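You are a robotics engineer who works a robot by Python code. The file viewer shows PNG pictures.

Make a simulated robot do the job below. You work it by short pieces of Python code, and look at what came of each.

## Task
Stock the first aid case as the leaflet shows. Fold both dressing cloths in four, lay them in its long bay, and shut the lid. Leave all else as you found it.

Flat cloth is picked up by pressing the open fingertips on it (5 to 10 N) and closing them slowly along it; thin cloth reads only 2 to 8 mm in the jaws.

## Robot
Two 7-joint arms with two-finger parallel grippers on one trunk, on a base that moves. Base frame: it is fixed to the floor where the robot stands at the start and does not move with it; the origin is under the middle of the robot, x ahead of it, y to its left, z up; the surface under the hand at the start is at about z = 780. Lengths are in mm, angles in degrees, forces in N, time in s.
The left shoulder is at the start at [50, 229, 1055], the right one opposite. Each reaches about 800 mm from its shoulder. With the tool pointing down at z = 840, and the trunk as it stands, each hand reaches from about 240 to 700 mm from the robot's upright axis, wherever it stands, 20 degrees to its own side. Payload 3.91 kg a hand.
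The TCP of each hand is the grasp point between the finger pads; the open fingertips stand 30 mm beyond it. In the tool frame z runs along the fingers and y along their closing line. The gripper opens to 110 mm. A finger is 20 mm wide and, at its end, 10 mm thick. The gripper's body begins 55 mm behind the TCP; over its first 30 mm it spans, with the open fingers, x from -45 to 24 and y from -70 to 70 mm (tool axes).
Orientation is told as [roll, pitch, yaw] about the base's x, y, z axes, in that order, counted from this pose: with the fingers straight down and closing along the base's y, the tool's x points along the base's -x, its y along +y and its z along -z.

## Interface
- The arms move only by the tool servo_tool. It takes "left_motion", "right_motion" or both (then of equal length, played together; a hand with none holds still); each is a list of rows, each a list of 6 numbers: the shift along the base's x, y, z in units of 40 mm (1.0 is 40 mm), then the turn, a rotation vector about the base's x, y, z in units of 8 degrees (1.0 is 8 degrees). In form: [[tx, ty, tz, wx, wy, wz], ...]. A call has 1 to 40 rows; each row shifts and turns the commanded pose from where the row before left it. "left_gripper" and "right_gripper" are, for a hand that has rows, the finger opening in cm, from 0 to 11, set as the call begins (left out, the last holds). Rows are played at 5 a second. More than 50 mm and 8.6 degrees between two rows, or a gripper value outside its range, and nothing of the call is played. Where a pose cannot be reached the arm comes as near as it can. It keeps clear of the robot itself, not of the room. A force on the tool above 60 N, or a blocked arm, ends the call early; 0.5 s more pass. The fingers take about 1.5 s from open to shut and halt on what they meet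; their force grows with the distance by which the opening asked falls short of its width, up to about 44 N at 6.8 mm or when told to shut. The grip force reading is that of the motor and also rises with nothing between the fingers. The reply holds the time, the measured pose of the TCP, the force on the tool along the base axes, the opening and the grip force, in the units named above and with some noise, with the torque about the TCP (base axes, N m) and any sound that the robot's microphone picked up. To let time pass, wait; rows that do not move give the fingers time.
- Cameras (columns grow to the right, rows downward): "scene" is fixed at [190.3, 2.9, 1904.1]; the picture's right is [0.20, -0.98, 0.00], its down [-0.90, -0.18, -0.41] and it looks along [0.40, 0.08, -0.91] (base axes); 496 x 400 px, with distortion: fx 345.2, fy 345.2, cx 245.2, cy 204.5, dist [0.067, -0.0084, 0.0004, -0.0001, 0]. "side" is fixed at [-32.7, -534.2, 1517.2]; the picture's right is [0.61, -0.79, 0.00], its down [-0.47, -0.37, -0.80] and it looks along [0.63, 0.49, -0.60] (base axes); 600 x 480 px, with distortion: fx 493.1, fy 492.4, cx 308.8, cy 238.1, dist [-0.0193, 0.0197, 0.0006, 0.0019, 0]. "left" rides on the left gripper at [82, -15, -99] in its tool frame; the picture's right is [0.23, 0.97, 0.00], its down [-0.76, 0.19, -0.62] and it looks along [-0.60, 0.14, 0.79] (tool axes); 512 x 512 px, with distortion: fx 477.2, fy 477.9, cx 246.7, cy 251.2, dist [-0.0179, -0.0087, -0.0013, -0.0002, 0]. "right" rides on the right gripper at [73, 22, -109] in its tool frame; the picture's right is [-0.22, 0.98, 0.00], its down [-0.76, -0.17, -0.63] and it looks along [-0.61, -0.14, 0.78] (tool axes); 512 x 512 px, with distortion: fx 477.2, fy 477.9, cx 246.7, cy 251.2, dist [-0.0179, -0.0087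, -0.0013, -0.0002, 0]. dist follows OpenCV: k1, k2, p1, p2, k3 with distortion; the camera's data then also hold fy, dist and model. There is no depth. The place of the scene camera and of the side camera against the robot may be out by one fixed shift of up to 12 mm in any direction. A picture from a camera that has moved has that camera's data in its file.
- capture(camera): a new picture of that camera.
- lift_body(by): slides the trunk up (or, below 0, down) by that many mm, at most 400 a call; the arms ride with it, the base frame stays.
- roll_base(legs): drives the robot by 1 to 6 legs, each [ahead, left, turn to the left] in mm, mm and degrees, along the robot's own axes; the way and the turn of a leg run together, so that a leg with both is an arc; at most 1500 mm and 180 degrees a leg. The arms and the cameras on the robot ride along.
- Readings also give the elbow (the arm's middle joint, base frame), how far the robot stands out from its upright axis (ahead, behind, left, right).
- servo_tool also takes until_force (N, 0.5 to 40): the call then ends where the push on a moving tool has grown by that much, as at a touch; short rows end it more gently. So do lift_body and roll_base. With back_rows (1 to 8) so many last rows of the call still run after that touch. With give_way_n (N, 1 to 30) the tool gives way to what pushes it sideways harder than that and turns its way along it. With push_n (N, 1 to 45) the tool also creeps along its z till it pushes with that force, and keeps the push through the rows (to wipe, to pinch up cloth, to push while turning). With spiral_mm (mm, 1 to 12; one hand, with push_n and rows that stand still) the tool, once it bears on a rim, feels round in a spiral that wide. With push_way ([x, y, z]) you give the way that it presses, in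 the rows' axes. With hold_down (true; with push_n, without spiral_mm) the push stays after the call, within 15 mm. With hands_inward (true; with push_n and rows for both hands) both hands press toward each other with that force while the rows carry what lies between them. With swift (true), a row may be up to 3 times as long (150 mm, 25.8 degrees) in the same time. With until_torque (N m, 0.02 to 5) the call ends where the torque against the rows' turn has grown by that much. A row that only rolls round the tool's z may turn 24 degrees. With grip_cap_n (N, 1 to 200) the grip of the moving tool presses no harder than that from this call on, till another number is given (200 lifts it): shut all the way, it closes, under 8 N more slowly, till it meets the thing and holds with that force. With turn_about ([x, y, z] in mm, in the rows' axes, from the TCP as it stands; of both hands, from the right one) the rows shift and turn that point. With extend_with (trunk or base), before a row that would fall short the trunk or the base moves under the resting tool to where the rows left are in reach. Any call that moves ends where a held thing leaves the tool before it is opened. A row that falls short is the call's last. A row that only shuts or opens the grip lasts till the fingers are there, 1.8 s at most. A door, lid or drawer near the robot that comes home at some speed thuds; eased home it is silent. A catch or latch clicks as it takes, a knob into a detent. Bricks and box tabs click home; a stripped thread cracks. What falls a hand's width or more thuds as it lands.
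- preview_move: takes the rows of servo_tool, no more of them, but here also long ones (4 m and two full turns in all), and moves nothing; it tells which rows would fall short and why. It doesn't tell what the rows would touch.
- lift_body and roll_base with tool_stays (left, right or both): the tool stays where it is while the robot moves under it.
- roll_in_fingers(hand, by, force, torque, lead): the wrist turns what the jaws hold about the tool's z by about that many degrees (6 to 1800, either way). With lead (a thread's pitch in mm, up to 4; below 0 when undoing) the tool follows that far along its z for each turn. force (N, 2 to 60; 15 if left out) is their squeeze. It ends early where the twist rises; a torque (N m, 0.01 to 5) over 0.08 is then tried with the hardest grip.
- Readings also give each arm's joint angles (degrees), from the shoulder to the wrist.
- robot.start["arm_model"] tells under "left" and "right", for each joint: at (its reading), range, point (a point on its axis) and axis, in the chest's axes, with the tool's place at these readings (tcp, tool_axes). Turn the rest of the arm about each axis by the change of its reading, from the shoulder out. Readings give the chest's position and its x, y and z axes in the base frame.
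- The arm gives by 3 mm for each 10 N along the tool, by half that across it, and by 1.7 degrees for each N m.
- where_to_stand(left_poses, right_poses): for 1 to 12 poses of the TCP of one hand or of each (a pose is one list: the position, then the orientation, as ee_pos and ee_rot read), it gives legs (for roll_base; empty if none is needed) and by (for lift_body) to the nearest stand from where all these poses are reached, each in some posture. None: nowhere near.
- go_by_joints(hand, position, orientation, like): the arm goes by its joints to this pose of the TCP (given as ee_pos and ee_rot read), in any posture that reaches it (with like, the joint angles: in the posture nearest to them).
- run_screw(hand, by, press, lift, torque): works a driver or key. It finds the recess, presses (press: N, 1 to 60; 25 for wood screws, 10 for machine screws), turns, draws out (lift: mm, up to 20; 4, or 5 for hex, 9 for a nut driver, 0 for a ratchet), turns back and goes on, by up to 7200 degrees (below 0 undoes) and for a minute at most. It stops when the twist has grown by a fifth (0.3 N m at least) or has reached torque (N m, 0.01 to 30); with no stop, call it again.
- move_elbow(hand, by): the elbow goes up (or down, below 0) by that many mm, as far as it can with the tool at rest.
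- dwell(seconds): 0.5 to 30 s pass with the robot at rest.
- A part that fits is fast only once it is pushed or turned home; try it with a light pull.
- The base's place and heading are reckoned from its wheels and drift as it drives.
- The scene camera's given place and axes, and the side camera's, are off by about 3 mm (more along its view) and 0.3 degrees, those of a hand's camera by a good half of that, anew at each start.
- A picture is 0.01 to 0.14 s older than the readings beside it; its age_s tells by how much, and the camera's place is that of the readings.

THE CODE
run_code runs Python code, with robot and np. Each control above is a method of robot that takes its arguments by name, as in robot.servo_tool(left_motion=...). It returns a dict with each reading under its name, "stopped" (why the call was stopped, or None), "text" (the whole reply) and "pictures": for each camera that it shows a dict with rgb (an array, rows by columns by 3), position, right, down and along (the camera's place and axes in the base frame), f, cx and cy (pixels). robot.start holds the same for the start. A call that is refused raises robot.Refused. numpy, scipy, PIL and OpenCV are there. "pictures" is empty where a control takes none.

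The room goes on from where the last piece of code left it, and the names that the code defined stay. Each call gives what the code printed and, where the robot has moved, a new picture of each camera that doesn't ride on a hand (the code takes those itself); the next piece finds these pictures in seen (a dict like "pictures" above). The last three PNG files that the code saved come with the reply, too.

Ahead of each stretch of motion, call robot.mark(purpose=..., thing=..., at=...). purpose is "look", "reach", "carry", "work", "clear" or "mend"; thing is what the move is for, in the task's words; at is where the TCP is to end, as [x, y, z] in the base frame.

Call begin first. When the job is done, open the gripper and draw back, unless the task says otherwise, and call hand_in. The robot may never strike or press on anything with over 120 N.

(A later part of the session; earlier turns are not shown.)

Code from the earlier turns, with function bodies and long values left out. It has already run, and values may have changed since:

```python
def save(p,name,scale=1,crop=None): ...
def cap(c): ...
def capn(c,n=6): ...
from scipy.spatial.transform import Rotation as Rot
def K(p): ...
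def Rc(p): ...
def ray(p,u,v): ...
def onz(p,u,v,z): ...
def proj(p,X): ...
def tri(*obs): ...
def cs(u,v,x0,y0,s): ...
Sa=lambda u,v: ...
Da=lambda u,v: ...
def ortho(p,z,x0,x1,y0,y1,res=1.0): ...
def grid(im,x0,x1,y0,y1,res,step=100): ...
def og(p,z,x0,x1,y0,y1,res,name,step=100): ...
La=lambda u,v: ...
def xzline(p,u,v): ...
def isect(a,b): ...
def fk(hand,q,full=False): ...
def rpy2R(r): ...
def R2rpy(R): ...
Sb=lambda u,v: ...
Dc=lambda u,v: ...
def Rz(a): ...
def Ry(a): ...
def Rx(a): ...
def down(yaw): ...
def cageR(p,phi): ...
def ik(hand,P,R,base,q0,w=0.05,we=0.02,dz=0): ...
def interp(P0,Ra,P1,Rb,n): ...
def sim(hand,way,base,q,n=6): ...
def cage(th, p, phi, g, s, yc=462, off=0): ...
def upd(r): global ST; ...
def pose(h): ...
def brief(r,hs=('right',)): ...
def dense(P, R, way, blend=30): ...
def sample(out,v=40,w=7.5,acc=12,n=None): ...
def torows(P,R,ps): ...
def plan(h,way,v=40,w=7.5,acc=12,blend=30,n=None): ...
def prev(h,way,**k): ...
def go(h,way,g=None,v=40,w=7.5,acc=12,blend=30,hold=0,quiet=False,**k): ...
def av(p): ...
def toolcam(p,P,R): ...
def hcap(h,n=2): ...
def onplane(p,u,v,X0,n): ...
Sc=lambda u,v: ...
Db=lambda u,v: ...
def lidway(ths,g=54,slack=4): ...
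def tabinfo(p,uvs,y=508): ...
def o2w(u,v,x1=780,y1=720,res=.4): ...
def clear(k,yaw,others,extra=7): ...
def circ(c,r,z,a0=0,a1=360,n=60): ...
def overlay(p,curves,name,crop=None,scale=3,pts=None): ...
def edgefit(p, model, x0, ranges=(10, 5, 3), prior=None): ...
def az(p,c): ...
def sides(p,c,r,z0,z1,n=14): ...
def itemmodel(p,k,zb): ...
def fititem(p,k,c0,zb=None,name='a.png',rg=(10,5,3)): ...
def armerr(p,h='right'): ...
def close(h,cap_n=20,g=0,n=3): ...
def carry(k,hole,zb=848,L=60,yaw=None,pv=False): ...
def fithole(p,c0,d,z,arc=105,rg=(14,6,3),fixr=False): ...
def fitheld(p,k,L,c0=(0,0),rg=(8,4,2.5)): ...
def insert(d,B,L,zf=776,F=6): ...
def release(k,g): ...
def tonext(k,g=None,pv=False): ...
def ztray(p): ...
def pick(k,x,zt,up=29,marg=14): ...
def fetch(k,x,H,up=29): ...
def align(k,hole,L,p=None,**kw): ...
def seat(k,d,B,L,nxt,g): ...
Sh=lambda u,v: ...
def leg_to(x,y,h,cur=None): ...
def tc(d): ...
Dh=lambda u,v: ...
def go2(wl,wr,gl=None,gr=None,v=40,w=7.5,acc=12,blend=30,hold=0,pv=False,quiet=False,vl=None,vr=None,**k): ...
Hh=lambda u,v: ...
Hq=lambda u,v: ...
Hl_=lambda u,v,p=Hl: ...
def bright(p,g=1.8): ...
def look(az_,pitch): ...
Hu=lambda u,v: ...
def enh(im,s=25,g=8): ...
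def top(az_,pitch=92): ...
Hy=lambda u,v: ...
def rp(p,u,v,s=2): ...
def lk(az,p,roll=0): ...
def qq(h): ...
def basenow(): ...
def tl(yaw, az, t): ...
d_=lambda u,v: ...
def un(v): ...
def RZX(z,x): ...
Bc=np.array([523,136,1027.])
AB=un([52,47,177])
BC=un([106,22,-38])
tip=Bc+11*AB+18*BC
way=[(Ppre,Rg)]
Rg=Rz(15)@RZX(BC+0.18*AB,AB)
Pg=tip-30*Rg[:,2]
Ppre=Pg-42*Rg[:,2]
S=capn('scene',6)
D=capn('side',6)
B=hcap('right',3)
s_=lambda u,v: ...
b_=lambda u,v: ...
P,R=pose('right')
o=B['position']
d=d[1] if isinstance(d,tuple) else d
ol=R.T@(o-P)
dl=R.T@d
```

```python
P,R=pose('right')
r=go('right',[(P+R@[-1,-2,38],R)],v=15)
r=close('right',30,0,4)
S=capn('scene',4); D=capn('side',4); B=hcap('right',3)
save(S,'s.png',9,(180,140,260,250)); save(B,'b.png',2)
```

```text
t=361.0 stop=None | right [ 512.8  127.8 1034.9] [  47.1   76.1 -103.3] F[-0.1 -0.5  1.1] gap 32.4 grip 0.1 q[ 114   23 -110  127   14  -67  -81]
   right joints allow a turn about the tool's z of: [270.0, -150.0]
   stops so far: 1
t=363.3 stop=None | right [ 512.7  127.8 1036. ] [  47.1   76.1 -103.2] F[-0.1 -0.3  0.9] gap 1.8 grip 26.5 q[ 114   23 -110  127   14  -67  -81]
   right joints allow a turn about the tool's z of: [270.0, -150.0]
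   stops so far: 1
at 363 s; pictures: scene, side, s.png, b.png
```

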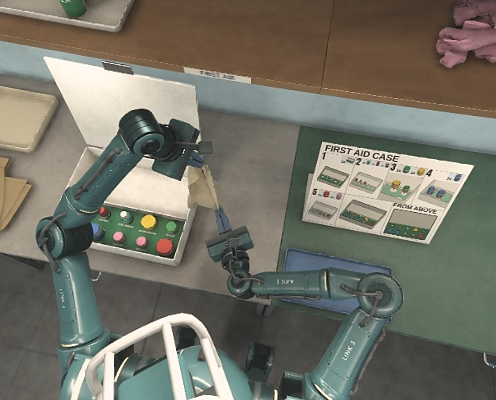

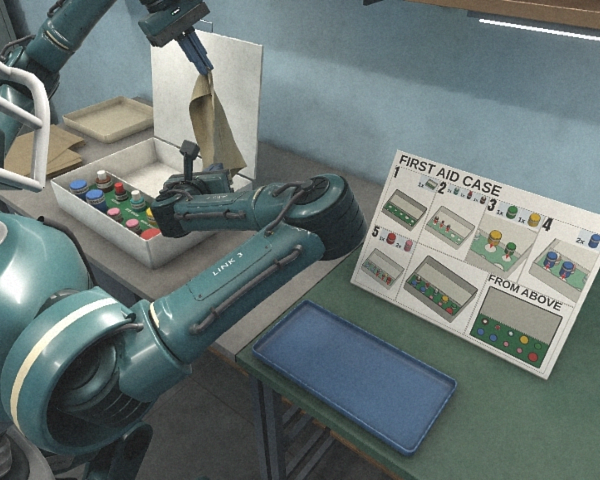

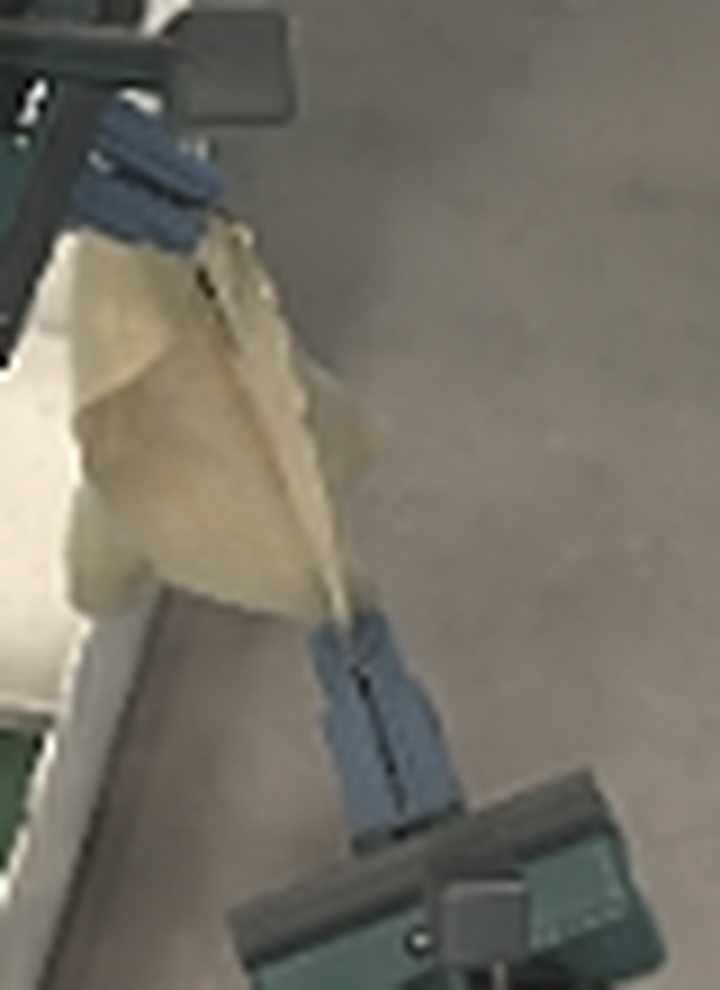

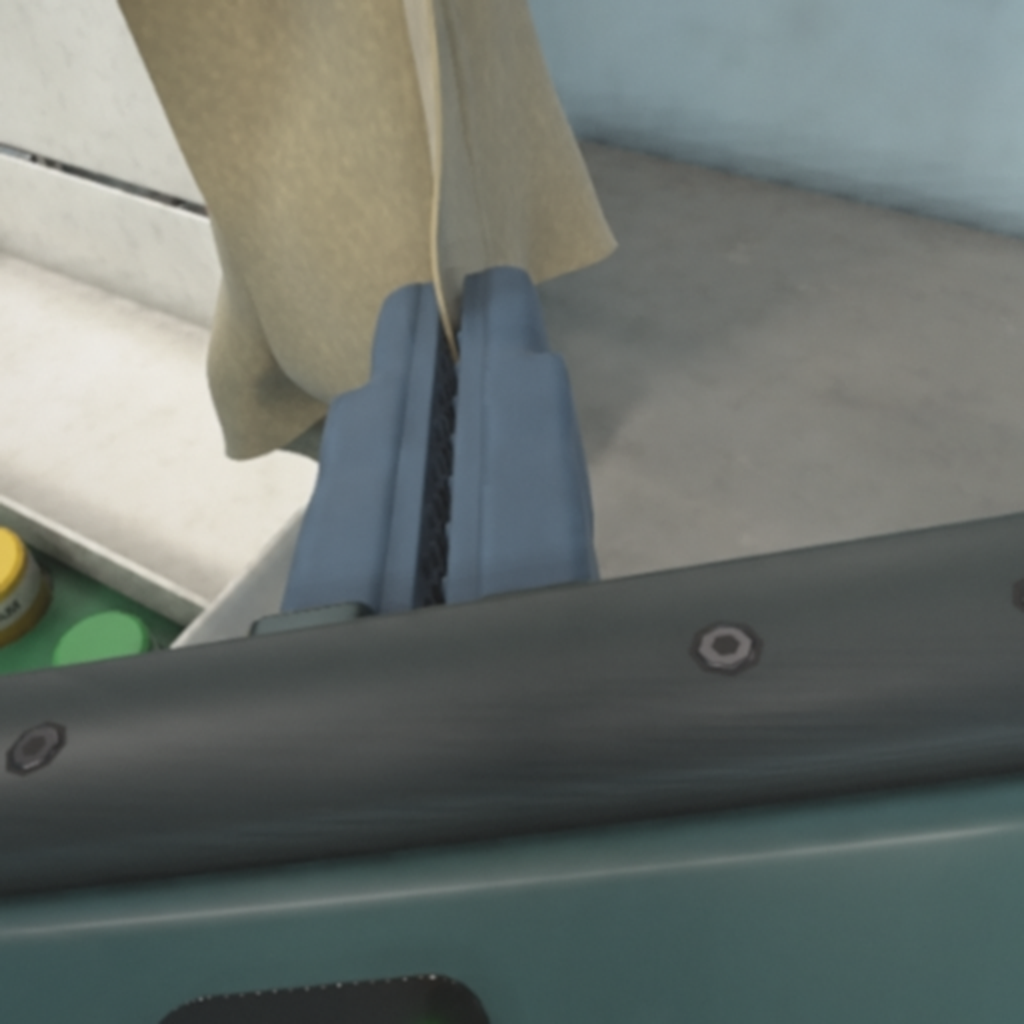

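```python
from scipy.spatial.transform import Slerp
def tipof(h): P,R=pose(h);return P+30*R[:,2]
def slerpR(Rs,ts,t): return Slerp(ts,Rot.from_matrix(np.array(Rs)))([t]).as_matrix()[0]
def rows_of(h,poses):
    P,R=pose(h);rows=[]
    for p,r in poses:
        rows.append(list((p-P)/40)+list(np.degrees(Rot.from_matrix(r@R.T).as_rotvec())/8));P,R=p,r
    return [[float(x) for x in r] for r in rows]
def play2(pl,pr,pv=False,hold=0,quiet=False,**k):
    rl=rows_of('left',pl)+[[0]*6]*hold;rr=rows_of('right',pr)+[[0]*6]*hold
    a=np.array(rl+rr);mx=(np.linalg.norm(a[:,:3],axis=1).max()*40,np.linalg.norm(a[:,3:],axis=1).max()*8)
    if pv:
        r=robot.preview_move(left_motion=rl,right_motion=rr);print(len(rl),np.round(mx,1),r['text']);return r
    r=upd(robot.servo_tool(left_motion=rl,right_motion=rr,**k))
    if not quiet: brief(r,('left','right'))
    return r
def ease(n): 
    t=np.arange(1,n+1)/n;return 0.5*t+0.5*(3*t**2-2*t**3)
TL,TR=tipof('left'),tipof('right');print(TL,TR,np.linalg.norm(TL-TR))
RL0,RR0=pose('left')[1],pose('right')[1]
RLf=tl(90,-90,10);RRf=tl(-90,90,25)
M0=(TL+TR)/2;M1=np.array([480,85,1070.]);e0=un(TL-TR);e1=np.array([0,1.,0])
pl=[];pr=[]
for t in ease(24):
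    M=M0+(M1-M0)*t;e=un(e0*(1-t)+e1*t);d=187
    Rl=slerpR([RL0,RLf],[0,1],t);Rr=slerpR([RR0,lk(68,72,180),RRf],[0,0.45,1],t)
    pl.append((M+e*d/2-30*Rl[:,2],Rl));pr.append((M-e*d/2-30*Rr[:,2],Rr))
r=play2(pl,pr,pv=True)
q=sim('right',pr[1::2],basenow(),qq('right'),2)
```

```text
[ 574.7  182.1 1207.9] [ 538.6  142.1 1031.1] 184.89265945527833
24 [10.8  4.9] every row is in reach
[ 510.  117. 1034.] 0 [  96.   31.  -93.  129.   15.  -64. -101.] elb [ 371. -285. 1086.] wr [ 354.   15. 1070.]
[ 507.  103. 1034.] 0 [  93.   38.  -89.  130.   19.  -54. -108.] elb [ 355. -315. 1072.] wr [ 363.  -14. 1075.]
[ 504.   85. 1034.] 0 [  94.   45.  -89.  130.   28.  -42. -115.] elb [ 331. -345. 1073.] wr [ 376.  -48. 1081.]
[ 501.   65. 1036.] 0 [  98.   51.  -92.  128.   44.  -27. -129.] elb [ 305. -371. 1084.] wr [ 395.  -84. 1088.]
[ 499.   44. 1041.] 0.1 [ 100.   56.  -93.  124.   85.  -19. -168.] elb [ 284. -387. 1087.] wr [ 418. -118. 1097.]
[ 497.   25. 1049.] 34.5 [  98.   57.  -87.  125.   90.  -28. -171.] elb [ 282. -389. 1084.] wr [ 408. -118. 1118.]
[ 494.    9. 1060.] 56.7 [  80.   50.  -56.  124.   90.  -57. -171.] elb [ 309. -367. 1032.] wr [ 401. -112. 1162.]
[ 491.   -2. 1072.] 71.0 [  71.   35.  -34.  120.   90.  -88. -171.] elb [ 349. -310.  988.] wr [ 401. -110. 1207.]
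[ 488.  -10. 1081.] 77.7 [  70.   21.  -21.  115.   90. -113. -171.] elb [ 379. -244.  973.] wr [ 406. -111. 1241.]
[ 485.  -16. 1089.] 82.1 [  75.   23.  -27.  113.   95. -114. -171.] elb [ 382. -253. 1000.] wr [ 408.  -98. 1257.]
[ 482.  -19. 1094.] 87.8 [  80.   25.  -32.  111.  100. -114. -171.] elb [ 382. -261. 1024.] wr [ 409.  -85. 1267.]
[ 480.  -21. 1097.] 93.0 [  84.   26.  -37.  110.  103. -114. -171.] elb [ 382. -265. 1042.] wr [ 408.  -74. 1272.]
at 363 s; pictures: scene, side
```

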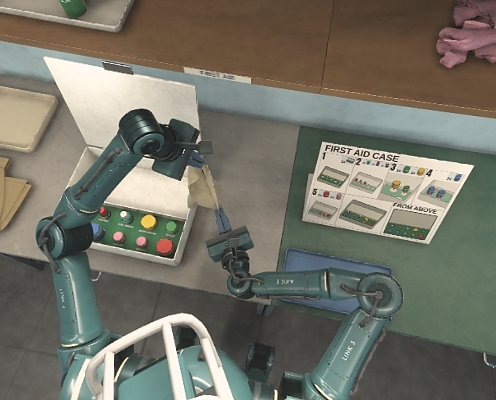

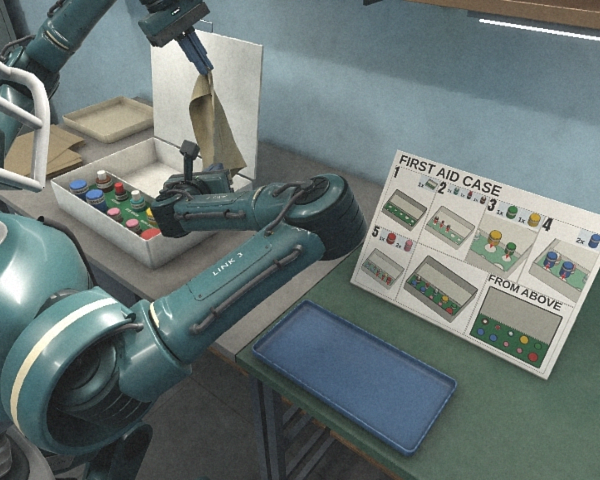

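```python
print(pose('left')[0],pose('right')[0])
pl=[];pr=[]
for t in ease(20):
    M=M0+(M1-M0)*t;e=un(e0*(1-t)+e1*t);d=185-18*np.sin(np.pi*t)
    Rl=slerpR([RL0,RLf],[0,1],t);Rr=slerpR([RR0,lk(68,72,180),RRf],[0,0.45,1],t)
    pl.append((M+e*d/2-30*Rl[:,2],Rl));pr.append((M-e*d/2-30*Rr[:,2],Rr))
r=play2(pl,pr,pv=True)
robot.mark(purpose='work',thing='yellow dressing cloth',at=[float(x) for x in pr[-1][0]])
if 'every row' in r['text']:
    r=play2(pl,pr,hold=3)
S=capn('scene',4); D=capn('side',4); B=hcap('right',2); A=hcap('left',2)
save(S,'s.png',5,(140,130,330,310)); save(D,'d.png',4,(120,60,370,330)); save(np.hstack([A['rgb'],B['rgb']]),'b.png',1.3)
```

```text
[ 565.   190.4 1235.1] [ 512.7  127.8 1036. ]
20 [11.9  5.9] every row is in reach
t=368.0 stop=None | left [ 479.7  181.  1099.9] [ 0.  10.3 90.1] F[-2.6 -2.8 -1.2] gap 2.4 grip 24.3 q[117  31 -84  91 119 -99 156] | right [ 478.9  -18.8 1096.9] [ -0.2  25.4 -90.2] F[ 0.2  4.6 -0.8] gap 1.8 grip 25.9 q[ 151   30 -136   96  -21   68  -54]
   left joints allow a turn about the tool's z of: [330.0, -20.0]
   right joints allow a turn about the tool's z of: [230.0, -140.0]
   stops so far: 1
at 369 s; pictures: scene, side, s.png, d.png, b.png
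```

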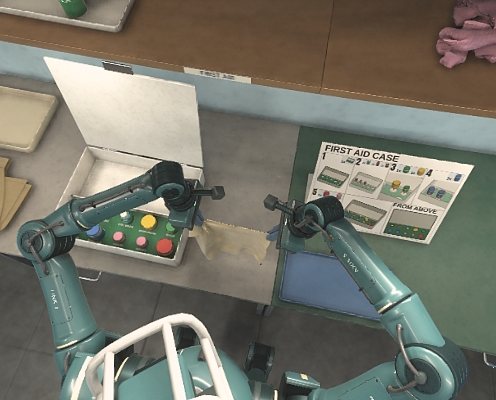

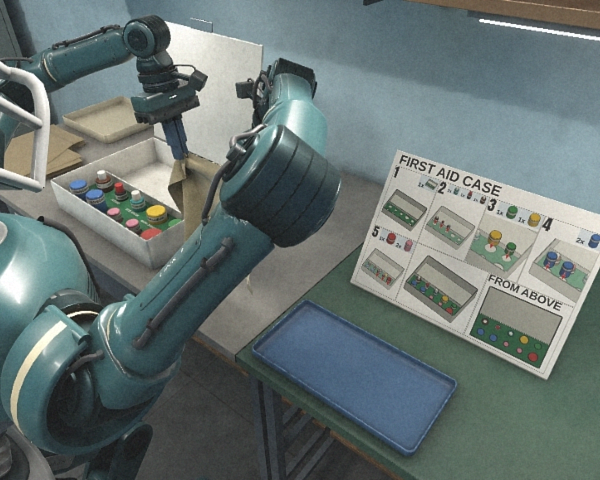

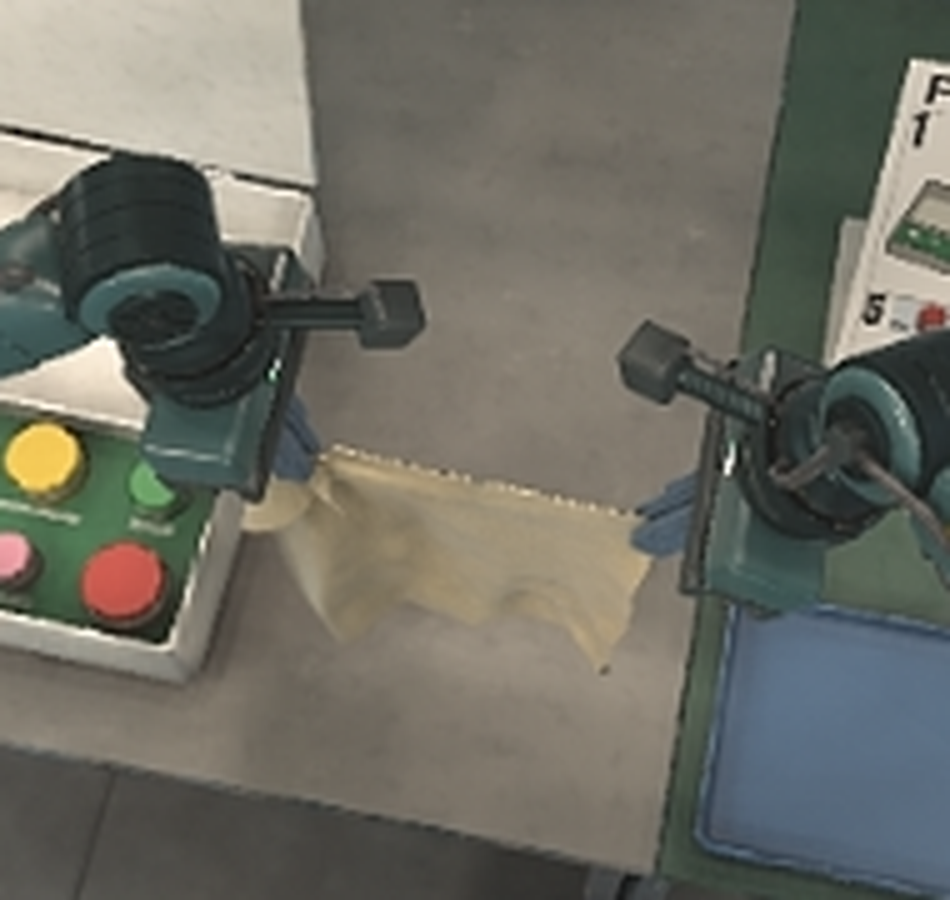

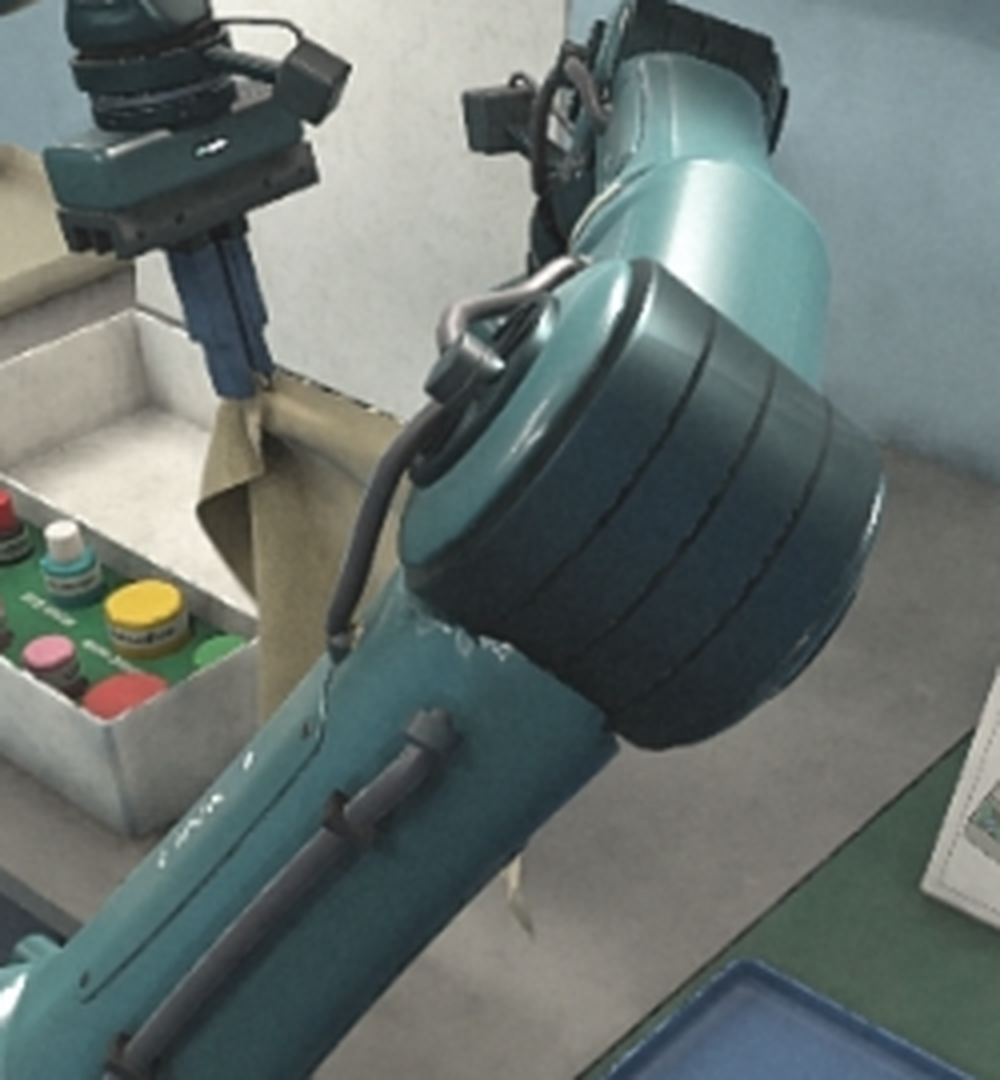

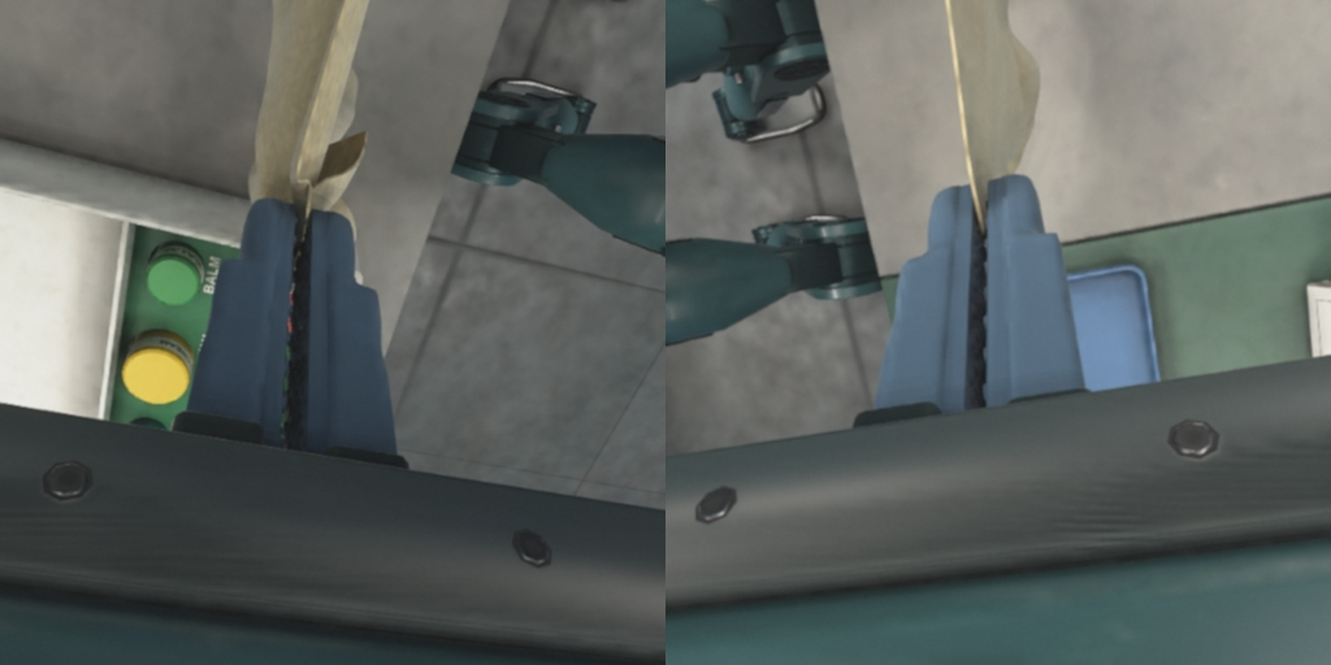

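```python
S=capn('scene',8); D=capn('side',8); A=hcap('left',4)
save(S,'s.png',12,(175,195,285,275)); save(D,'d.png',10,(150,135,230,245)); save(A,'a.png',4,(150,0,350,240))
```

```text
at 370 s; pictures: s.png, d.png, a.png
```

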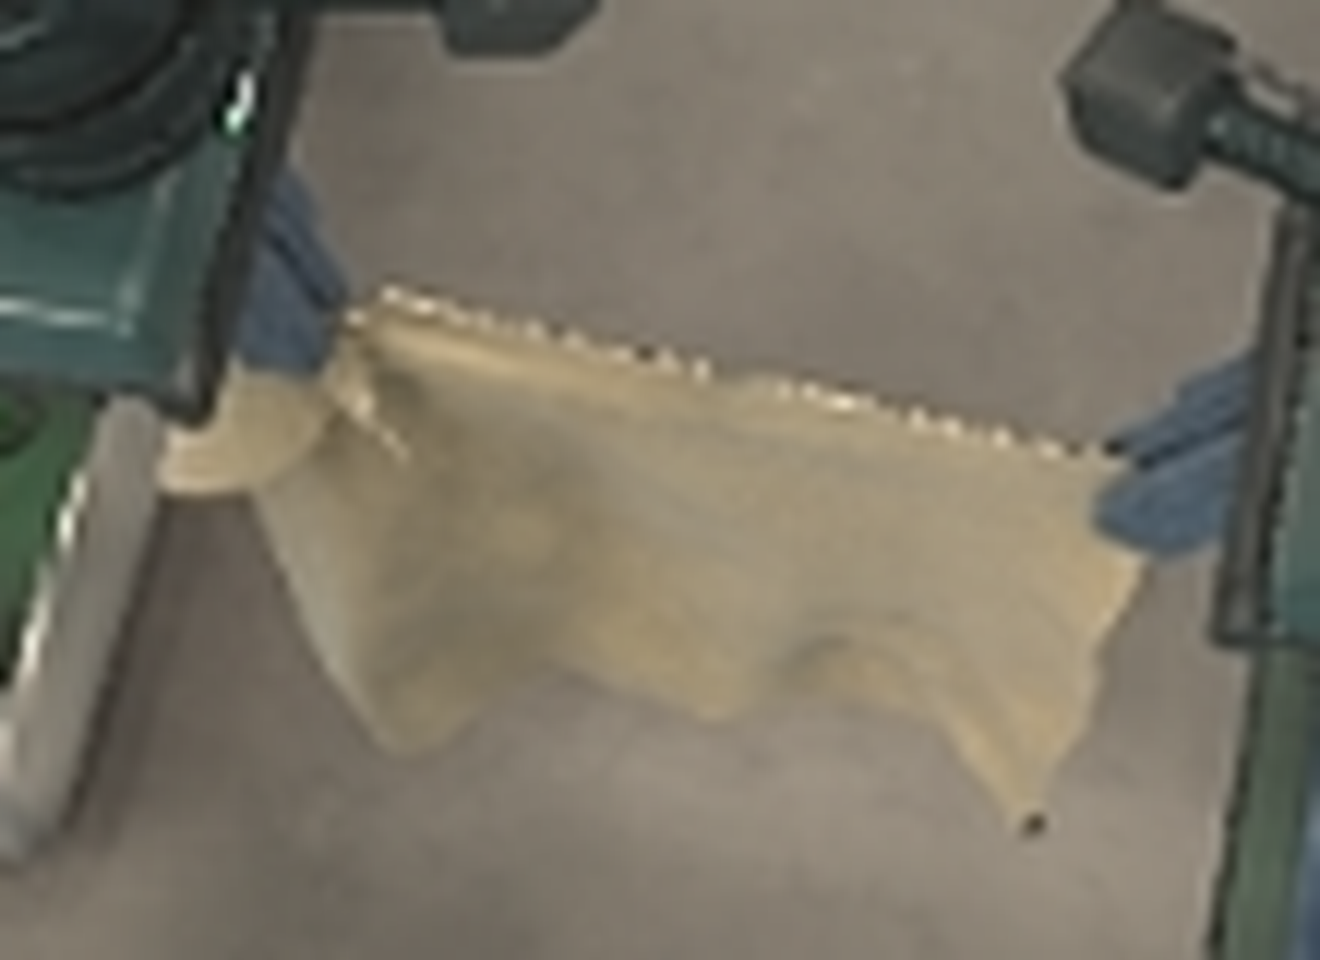

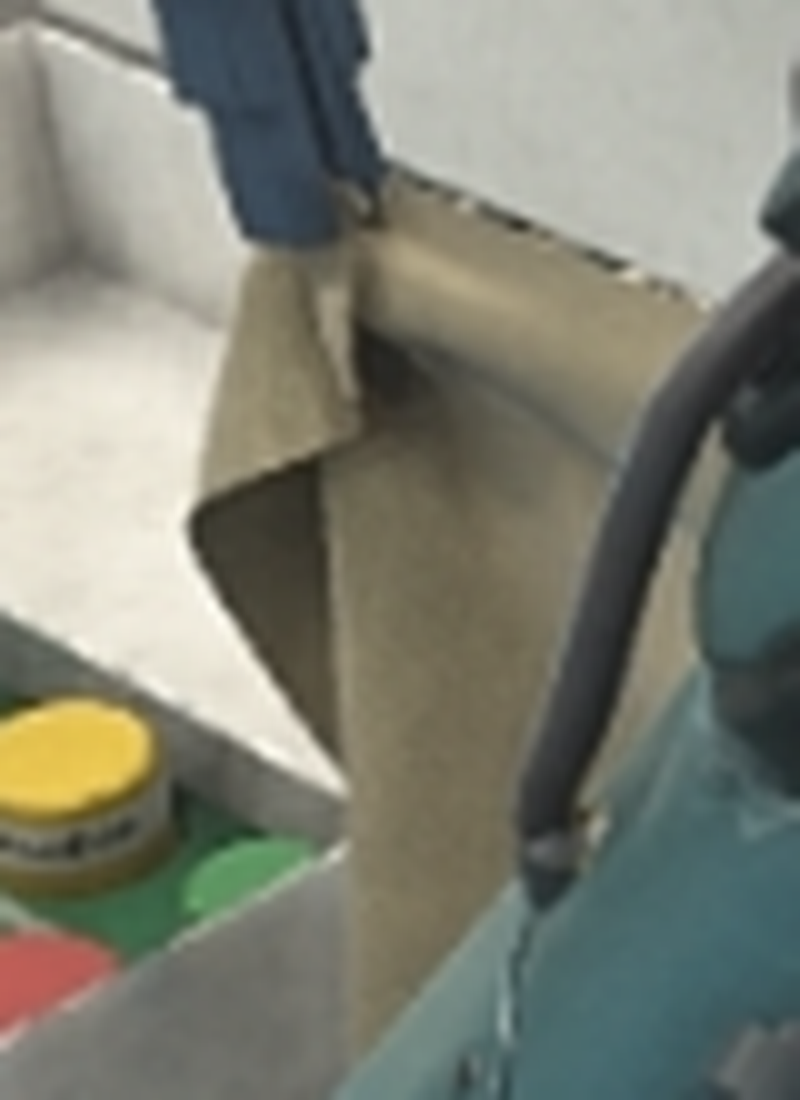

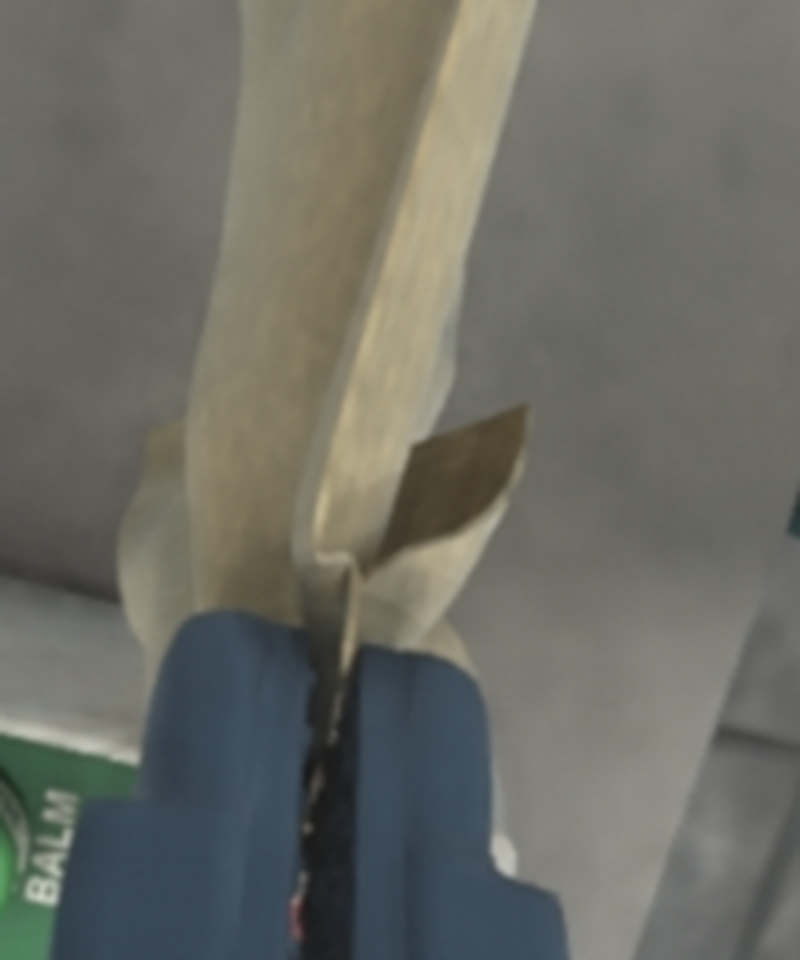

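```python
def swing(TLf,RLf,TRf,RRf,n=16,slack=10,RLm=None,RRm=None):
    TL,TR=tipof('left'),tipof('right');RL0,RR0=pose('left')[1],pose('right')[1]
    TLf=np.array(TLf,float);TRf=np.array(TRf,float)
    M0=(TL+TR)/2;M1=(TLf+TRf)/2;e0=un(TL-TR);e1=un(TLf-TRf);d0=np.linalg.norm(TL-TR);d1=np.linalg.norm(TLf-TRf)
    om=np.arccos(np.clip(e0@e1,-1,1))+1e-6
    pl=[];pr=[]
    for t in ease(n):
        t=min(t,1.)
        M=M0+(M1-M0)*t;e=(np.sin((1-t)*om)*e0+np.sin(t*om)*e1)/np.sin(om);d=d0+(d1-d0)*t-slack*np.sin(np.pi*t)
        Rl=slerpR([RL0,RLf],[0,1],t) if RLm is None else slerpR([RL0,RLm,RLf],[0,.5,1],t)
        Rr=slerpR([RR0,RRf],[0,1],t) if RRm is None else slerpR([RR0,RRm,RRf],[0,.5,1],t)
        pl.append((M+e*d/2-30*Rl[:,2],Rl));pr.append((M-e*d/2-30*Rr[:,2],Rr))
    return pl,pr
for az,p in ((-85,65),(-75,60),(-90,50)):
    pl,pr=swing([500,100,1035],lk(az,p,180),[510,35,1195],tl(-90,90,0),n=12)
    r=play2(pl,pr,pv=True)
    q=sim('left',pl[3::4]+[(pl[-1][0]-[0,0,50],pl[-1][1])],basenow(),qq('left'),3)
q=sim('right',pr[3::4],basenow(),qq('right'),3)
```

```text
12 [14.9  5.7] every row is in reach
[ 485.  173. 1081.] 0 [111.  39. -82.  97. 120. -85. 155.] elb [ 333.  499. 1148.] wr [ 481.  258. 1251.]
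[ 492.  151. 1060.] 0 [103.  48. -83. 104. 126. -60. 149.] elb [ 315.  533. 1109.] wr [ 482.  294. 1185.]
[ 498.  127. 1048.] 0 [ 96.  50. -84. 108. 134. -42. 139.] elb [ 312.  541. 1081.] wr [ 483.  299. 1128.]
[498. 127. 998.] 0 [ 92.  51. -89. 109. 134. -37. 133.] elb [ 310.  544. 1064.] wr [ 483.  299. 1078.]
12 [14.9  5.4] every row is in reach
[ 484.  173. 1081.] 0 [111.  39. -82.  98. 118. -85. 159.] elb [ 332.  498. 1151.] wr [ 473.  252. 1254.]
[ 489.  150. 1061.] 0 [105.  47. -83. 108. 118. -60. 162.] elb [ 313.  532. 1118.] wr [ 461.  282. 1194.]
[ 493.  125. 1050.] 0 [101.  50. -86. 114. 115. -40. 164.] elb [ 307.  544. 1097.] wr [ 451.  284. 1145.]
[ 493.  125. 1000.] 0 [ 96.  51. -89. 116. 111. -34. 162.] elb [ 306.  547. 1077.] wr [ 451.  284. 1095.]
12 [14.9  4.1] every row is in reach
[ 485.  171. 1082.] 0 [111.  36. -82.  95. 120. -89. 155.] elb [ 340.  485. 1154.] wr [ 485.  243. 1258.]
[ 494.  148. 1063.] 0 [106.  41. -82.  98. 124. -72. 150.] elb [ 335.  506. 1126.] wr [ 494.  265. 1213.]
[ 500.  123. 1054.] 0 [102.  42. -84. 100. 128. -59. 145.] elb [ 335.  511. 1109.] wr [ 500.  269. 1176.]
[ 500.  123. 1004.] 0 [ 98.  44. -88. 103. 126. -54. 142.] elb [ 334.  517. 1091.] wr [ 500.  269. 1126.]
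[ 488.  -10. 1141.] 0 [ 133.   32. -103.   85.  -44.   89.  -36.] elb [ 301. -288. 1239.] wr [ 489.  -68. 1322.]
[ 501.   12. 1193.] 0 [129.  18. -90.  66. -55. 109. -34.] elb [ 332. -220. 1244.] wr [ 501.  -12. 1382.]
[ 510.   35. 1225.] 0.1 [ 137.    5. -105.   48.  -48.  114.  -44.] elb [ 313. -148. 1281.] wr [ 510.   35. 1415.]
at 370 s; pictures: scene, side
```

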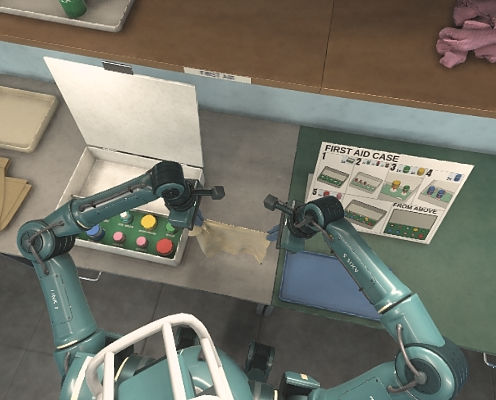

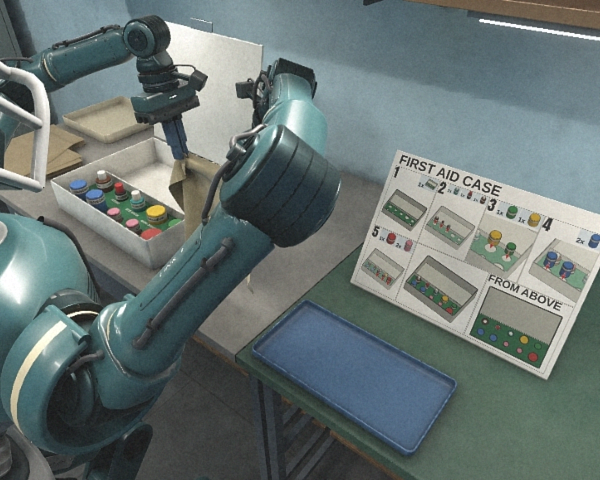

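```python
RLg=lk(-88,62,180)
pl,pr=swing([505,100,1018],RLg,[510,30,1175],tl(-90,90,3),n=12)
r=play2(pl,pr,pv=True)
robot.mark(purpose='mend',thing='yellow dressing cloth',at=[float(x) for x in pl[-1][0]])
if 'every row' in r['text']:
    r=play2(pl,pr)
    P,R=pose('left')
    r=upd(robot.servo_tool(left_motion=[[0]*6]*2,left_gripper=3.4))
    r=go('left',[(P+[0,50,5],R)],v=15,hold=5)
S=capn('scene',6); D=capn('side',6); A=hcap('left',3)
save(S,'s.png',7,(170,150,310,290)); save(D,'d.png',4,(140,60,370,330)); save(A,'a.png',2)
```

```text
12 [12.7  5.4] every row is in reach
t=372.7 stop=None | left [ 504.7  128.2 1033.4] [-0.3 62.4 91.6] F[ 0.9 -0.6  4.4] gap 2.4 grip 23.9 q[ 85  46 -72 104 126 -52 141] | right [ 510.6   27.7 1202.3] [  0.2   2.9 -90. ] F[-0.1  1.1 -6.2] gap 1.8 grip 25.9 q[ 145    7 -123   57  -31  102  -49]
   left joints allow a turn about the tool's z of: [320.0, -50.0]
   right joints allow a turn about the tool's z of: [230.0, -130.0]
   stops so far: 1
t=376.3 stop=None | left [ 504.   178.4 1036.4] [-0.2 61.6 91.7] F[ 0.7  1.1 -1. ] gap 34.4 grip 0.0 q[ 84  53 -69 104 130 -58 136]
   left joints allow a turn about the tool's z of: [320.0, -40.0]
   stops so far: 1
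at 378 s; pictures: scene, side, s.png, d.png, a.png
```

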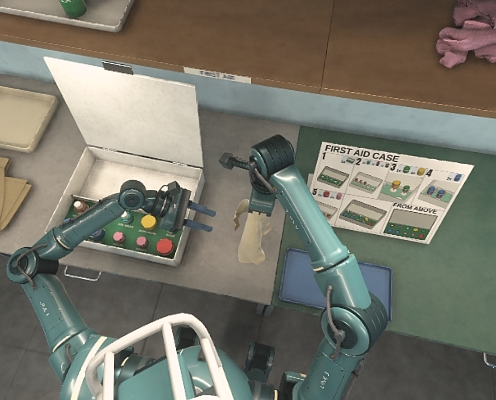

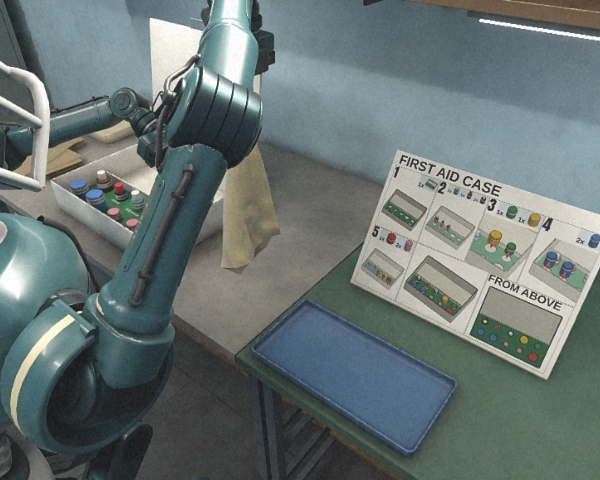

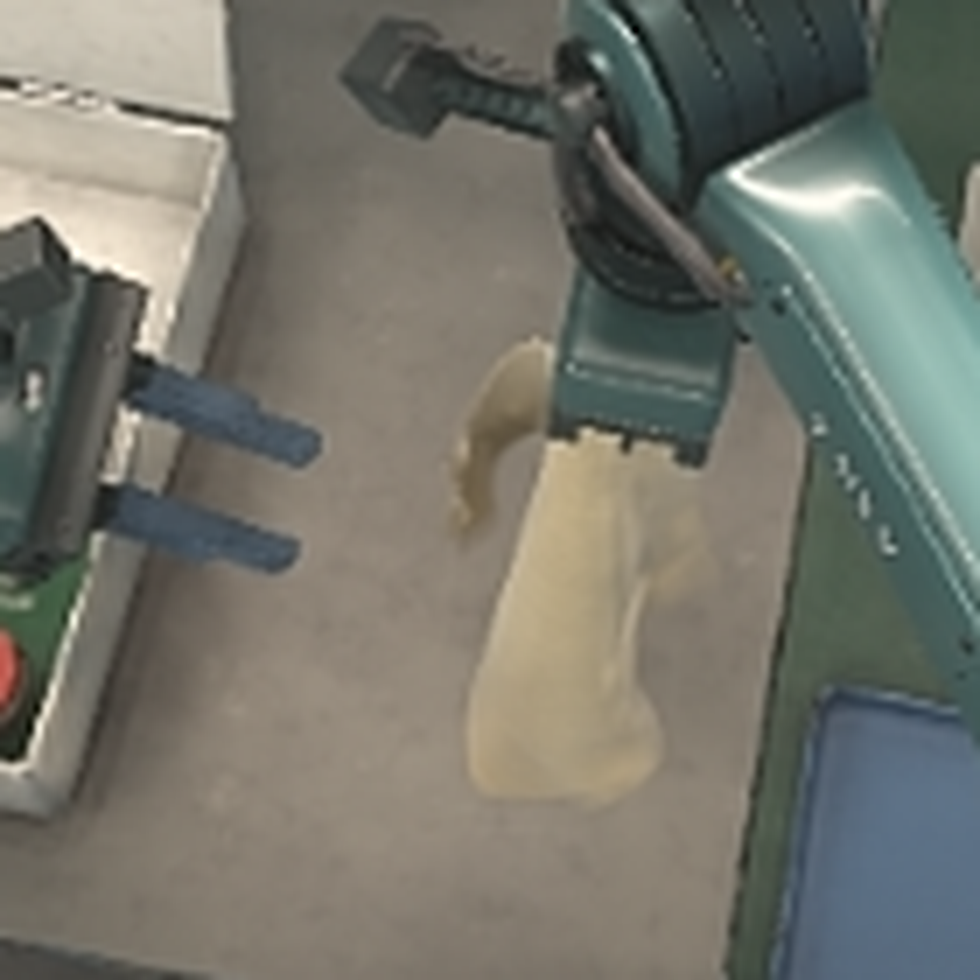

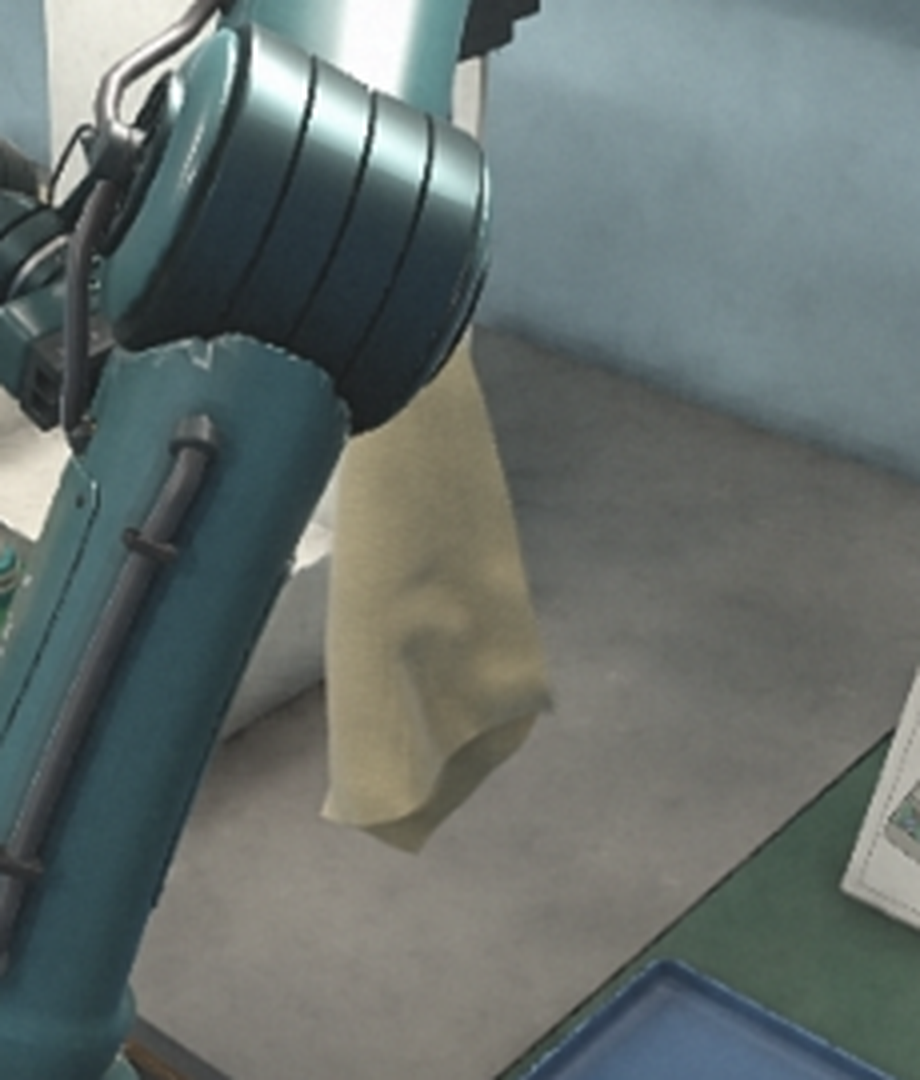

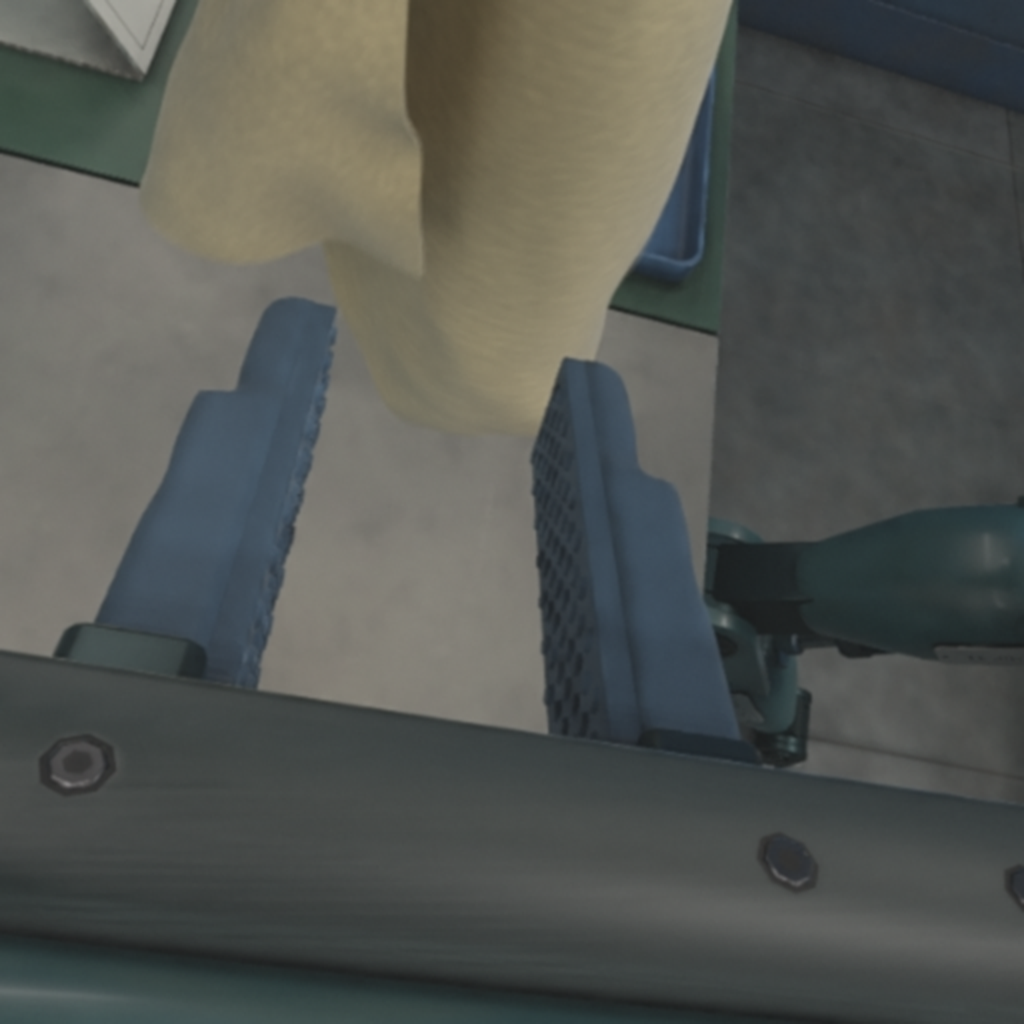

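```python
S=capn('scene',8); A=hcap('left',3)
s_=lambda u,v:(S,)+cs(u,v,170,150,7)
a_=lambda u,v:(A,)+cs(u,v,0,0,2)
print('A',tri(s_(462,545),a_(423,277)))
print('edge',tri(s_(458,450),a_(415,130)))
print('pleat',tri(s_(535,340),a_(140,195)))
P,R=pose('left')
for a,b in (((320,440),(300,297)),((298,548),(590,360))):
    X,e=tri(s_(*a),a_(*b));print(X,e,R.T@(X-P))
print(tipof('right'))
save(S,'s.png',16,(222,188,282,272))
```

```text
A (array([514.2,  98.8, 979.9]), [5.0, 5.0])
edge (array([ 527.3,  104.4, 1031.5]), [11.5, 11.5])
pleat (array([594.3,  87.9, 976.9]), [20.4, 20.4])
[ 527.6  154.  1040.6] [1.4, 1.4] [ 15.6 -22.8  20.2]
[ 484.6  152.  1038.7] [0.2, 0.2] [14.3 20.2 21.6]
[ 510.5   28.6 1174.8]
at 381 s; pictures: s.png
```

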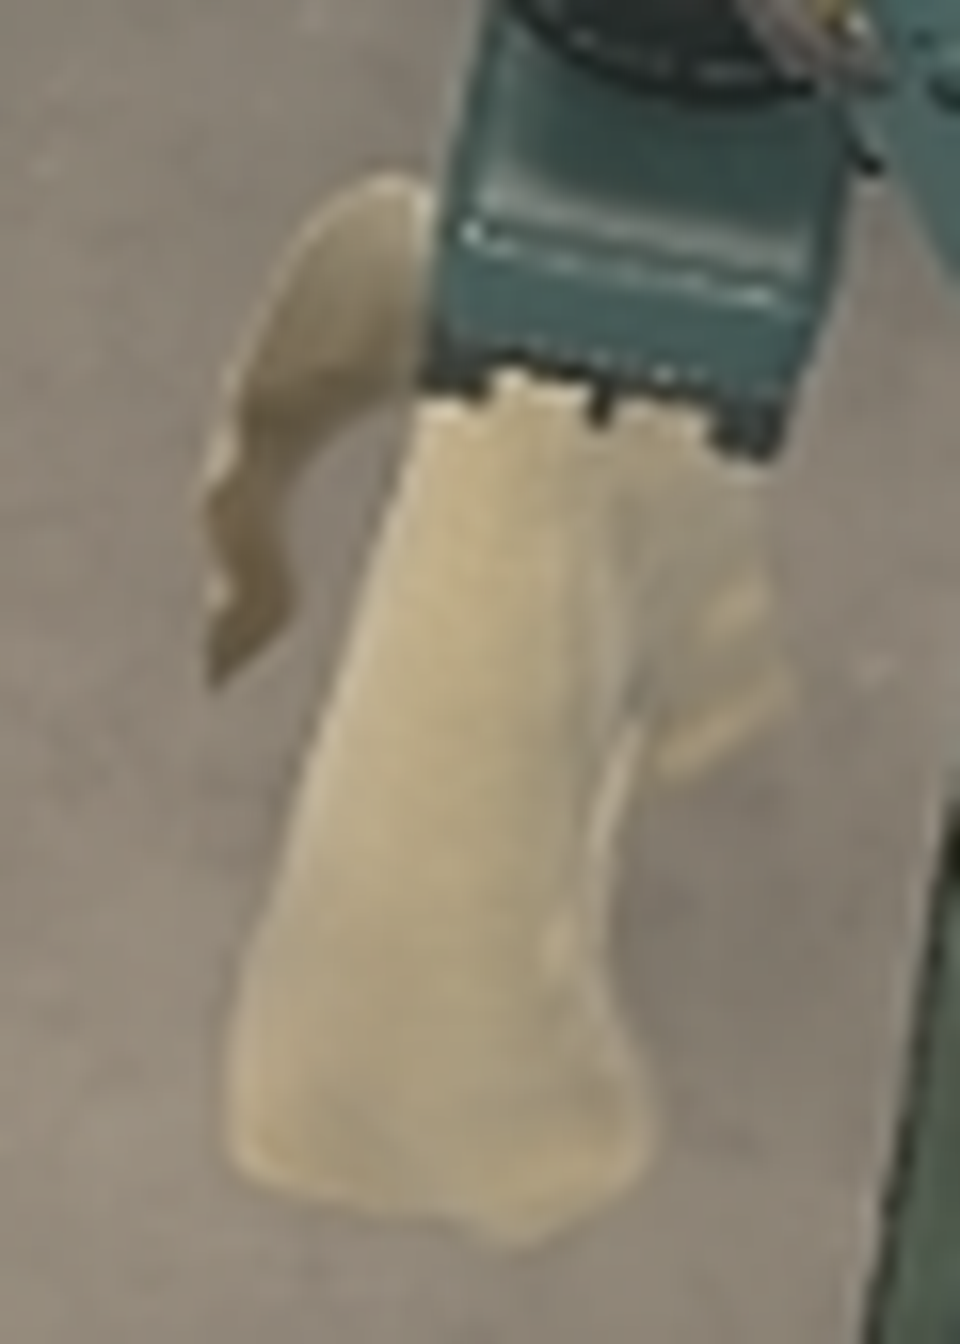

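```python
P,R=pose('right');PL,RL=pose('left')
wr=[(np.array([455,45,1203.]),tl(-165,90,3))]
wl=[(np.array([512,185,1005.]),lk(-84,68,180))]
r=go2(wl,wr,pv=True,w=5)
robot.mark(purpose='mend',thing='yellow dressing cloth',at=[512,185,1005])
if 'every row' in r['text']:
    r=go2(wl,wr,w=5,hold=8)
S=capn('scene',6); A=hcap('left',3)
save(S,'s.png',9,(190,170,300,280)); save(A,'a.png',2)
```

```text
19 every row is in reach
t=386.8 stop=None | left [ 511.9  185.1 1005.4] [ 0.1 67.6 96. ] F[ 0.9  1.4 -0.8] gap 34.4 grip 0.1 q[ 76  56 -68 106 131 -49 130] | right [ 455.6   44.6 1203.1] [  -2.7    0.7 -164.7] F[-0.3 -0.1  0. ] gap 1.8 grip 26.0 q[ 152    9 -123   70  -26   98   33]
   left joints allow a turn about the tool's z of: [310.0, -60.0]
   right joints allow a turn about the tool's z of: [150.0, -220.0]
   stops so far: 1
at 387 s; pictures: scene, side, s.png, a.png
```

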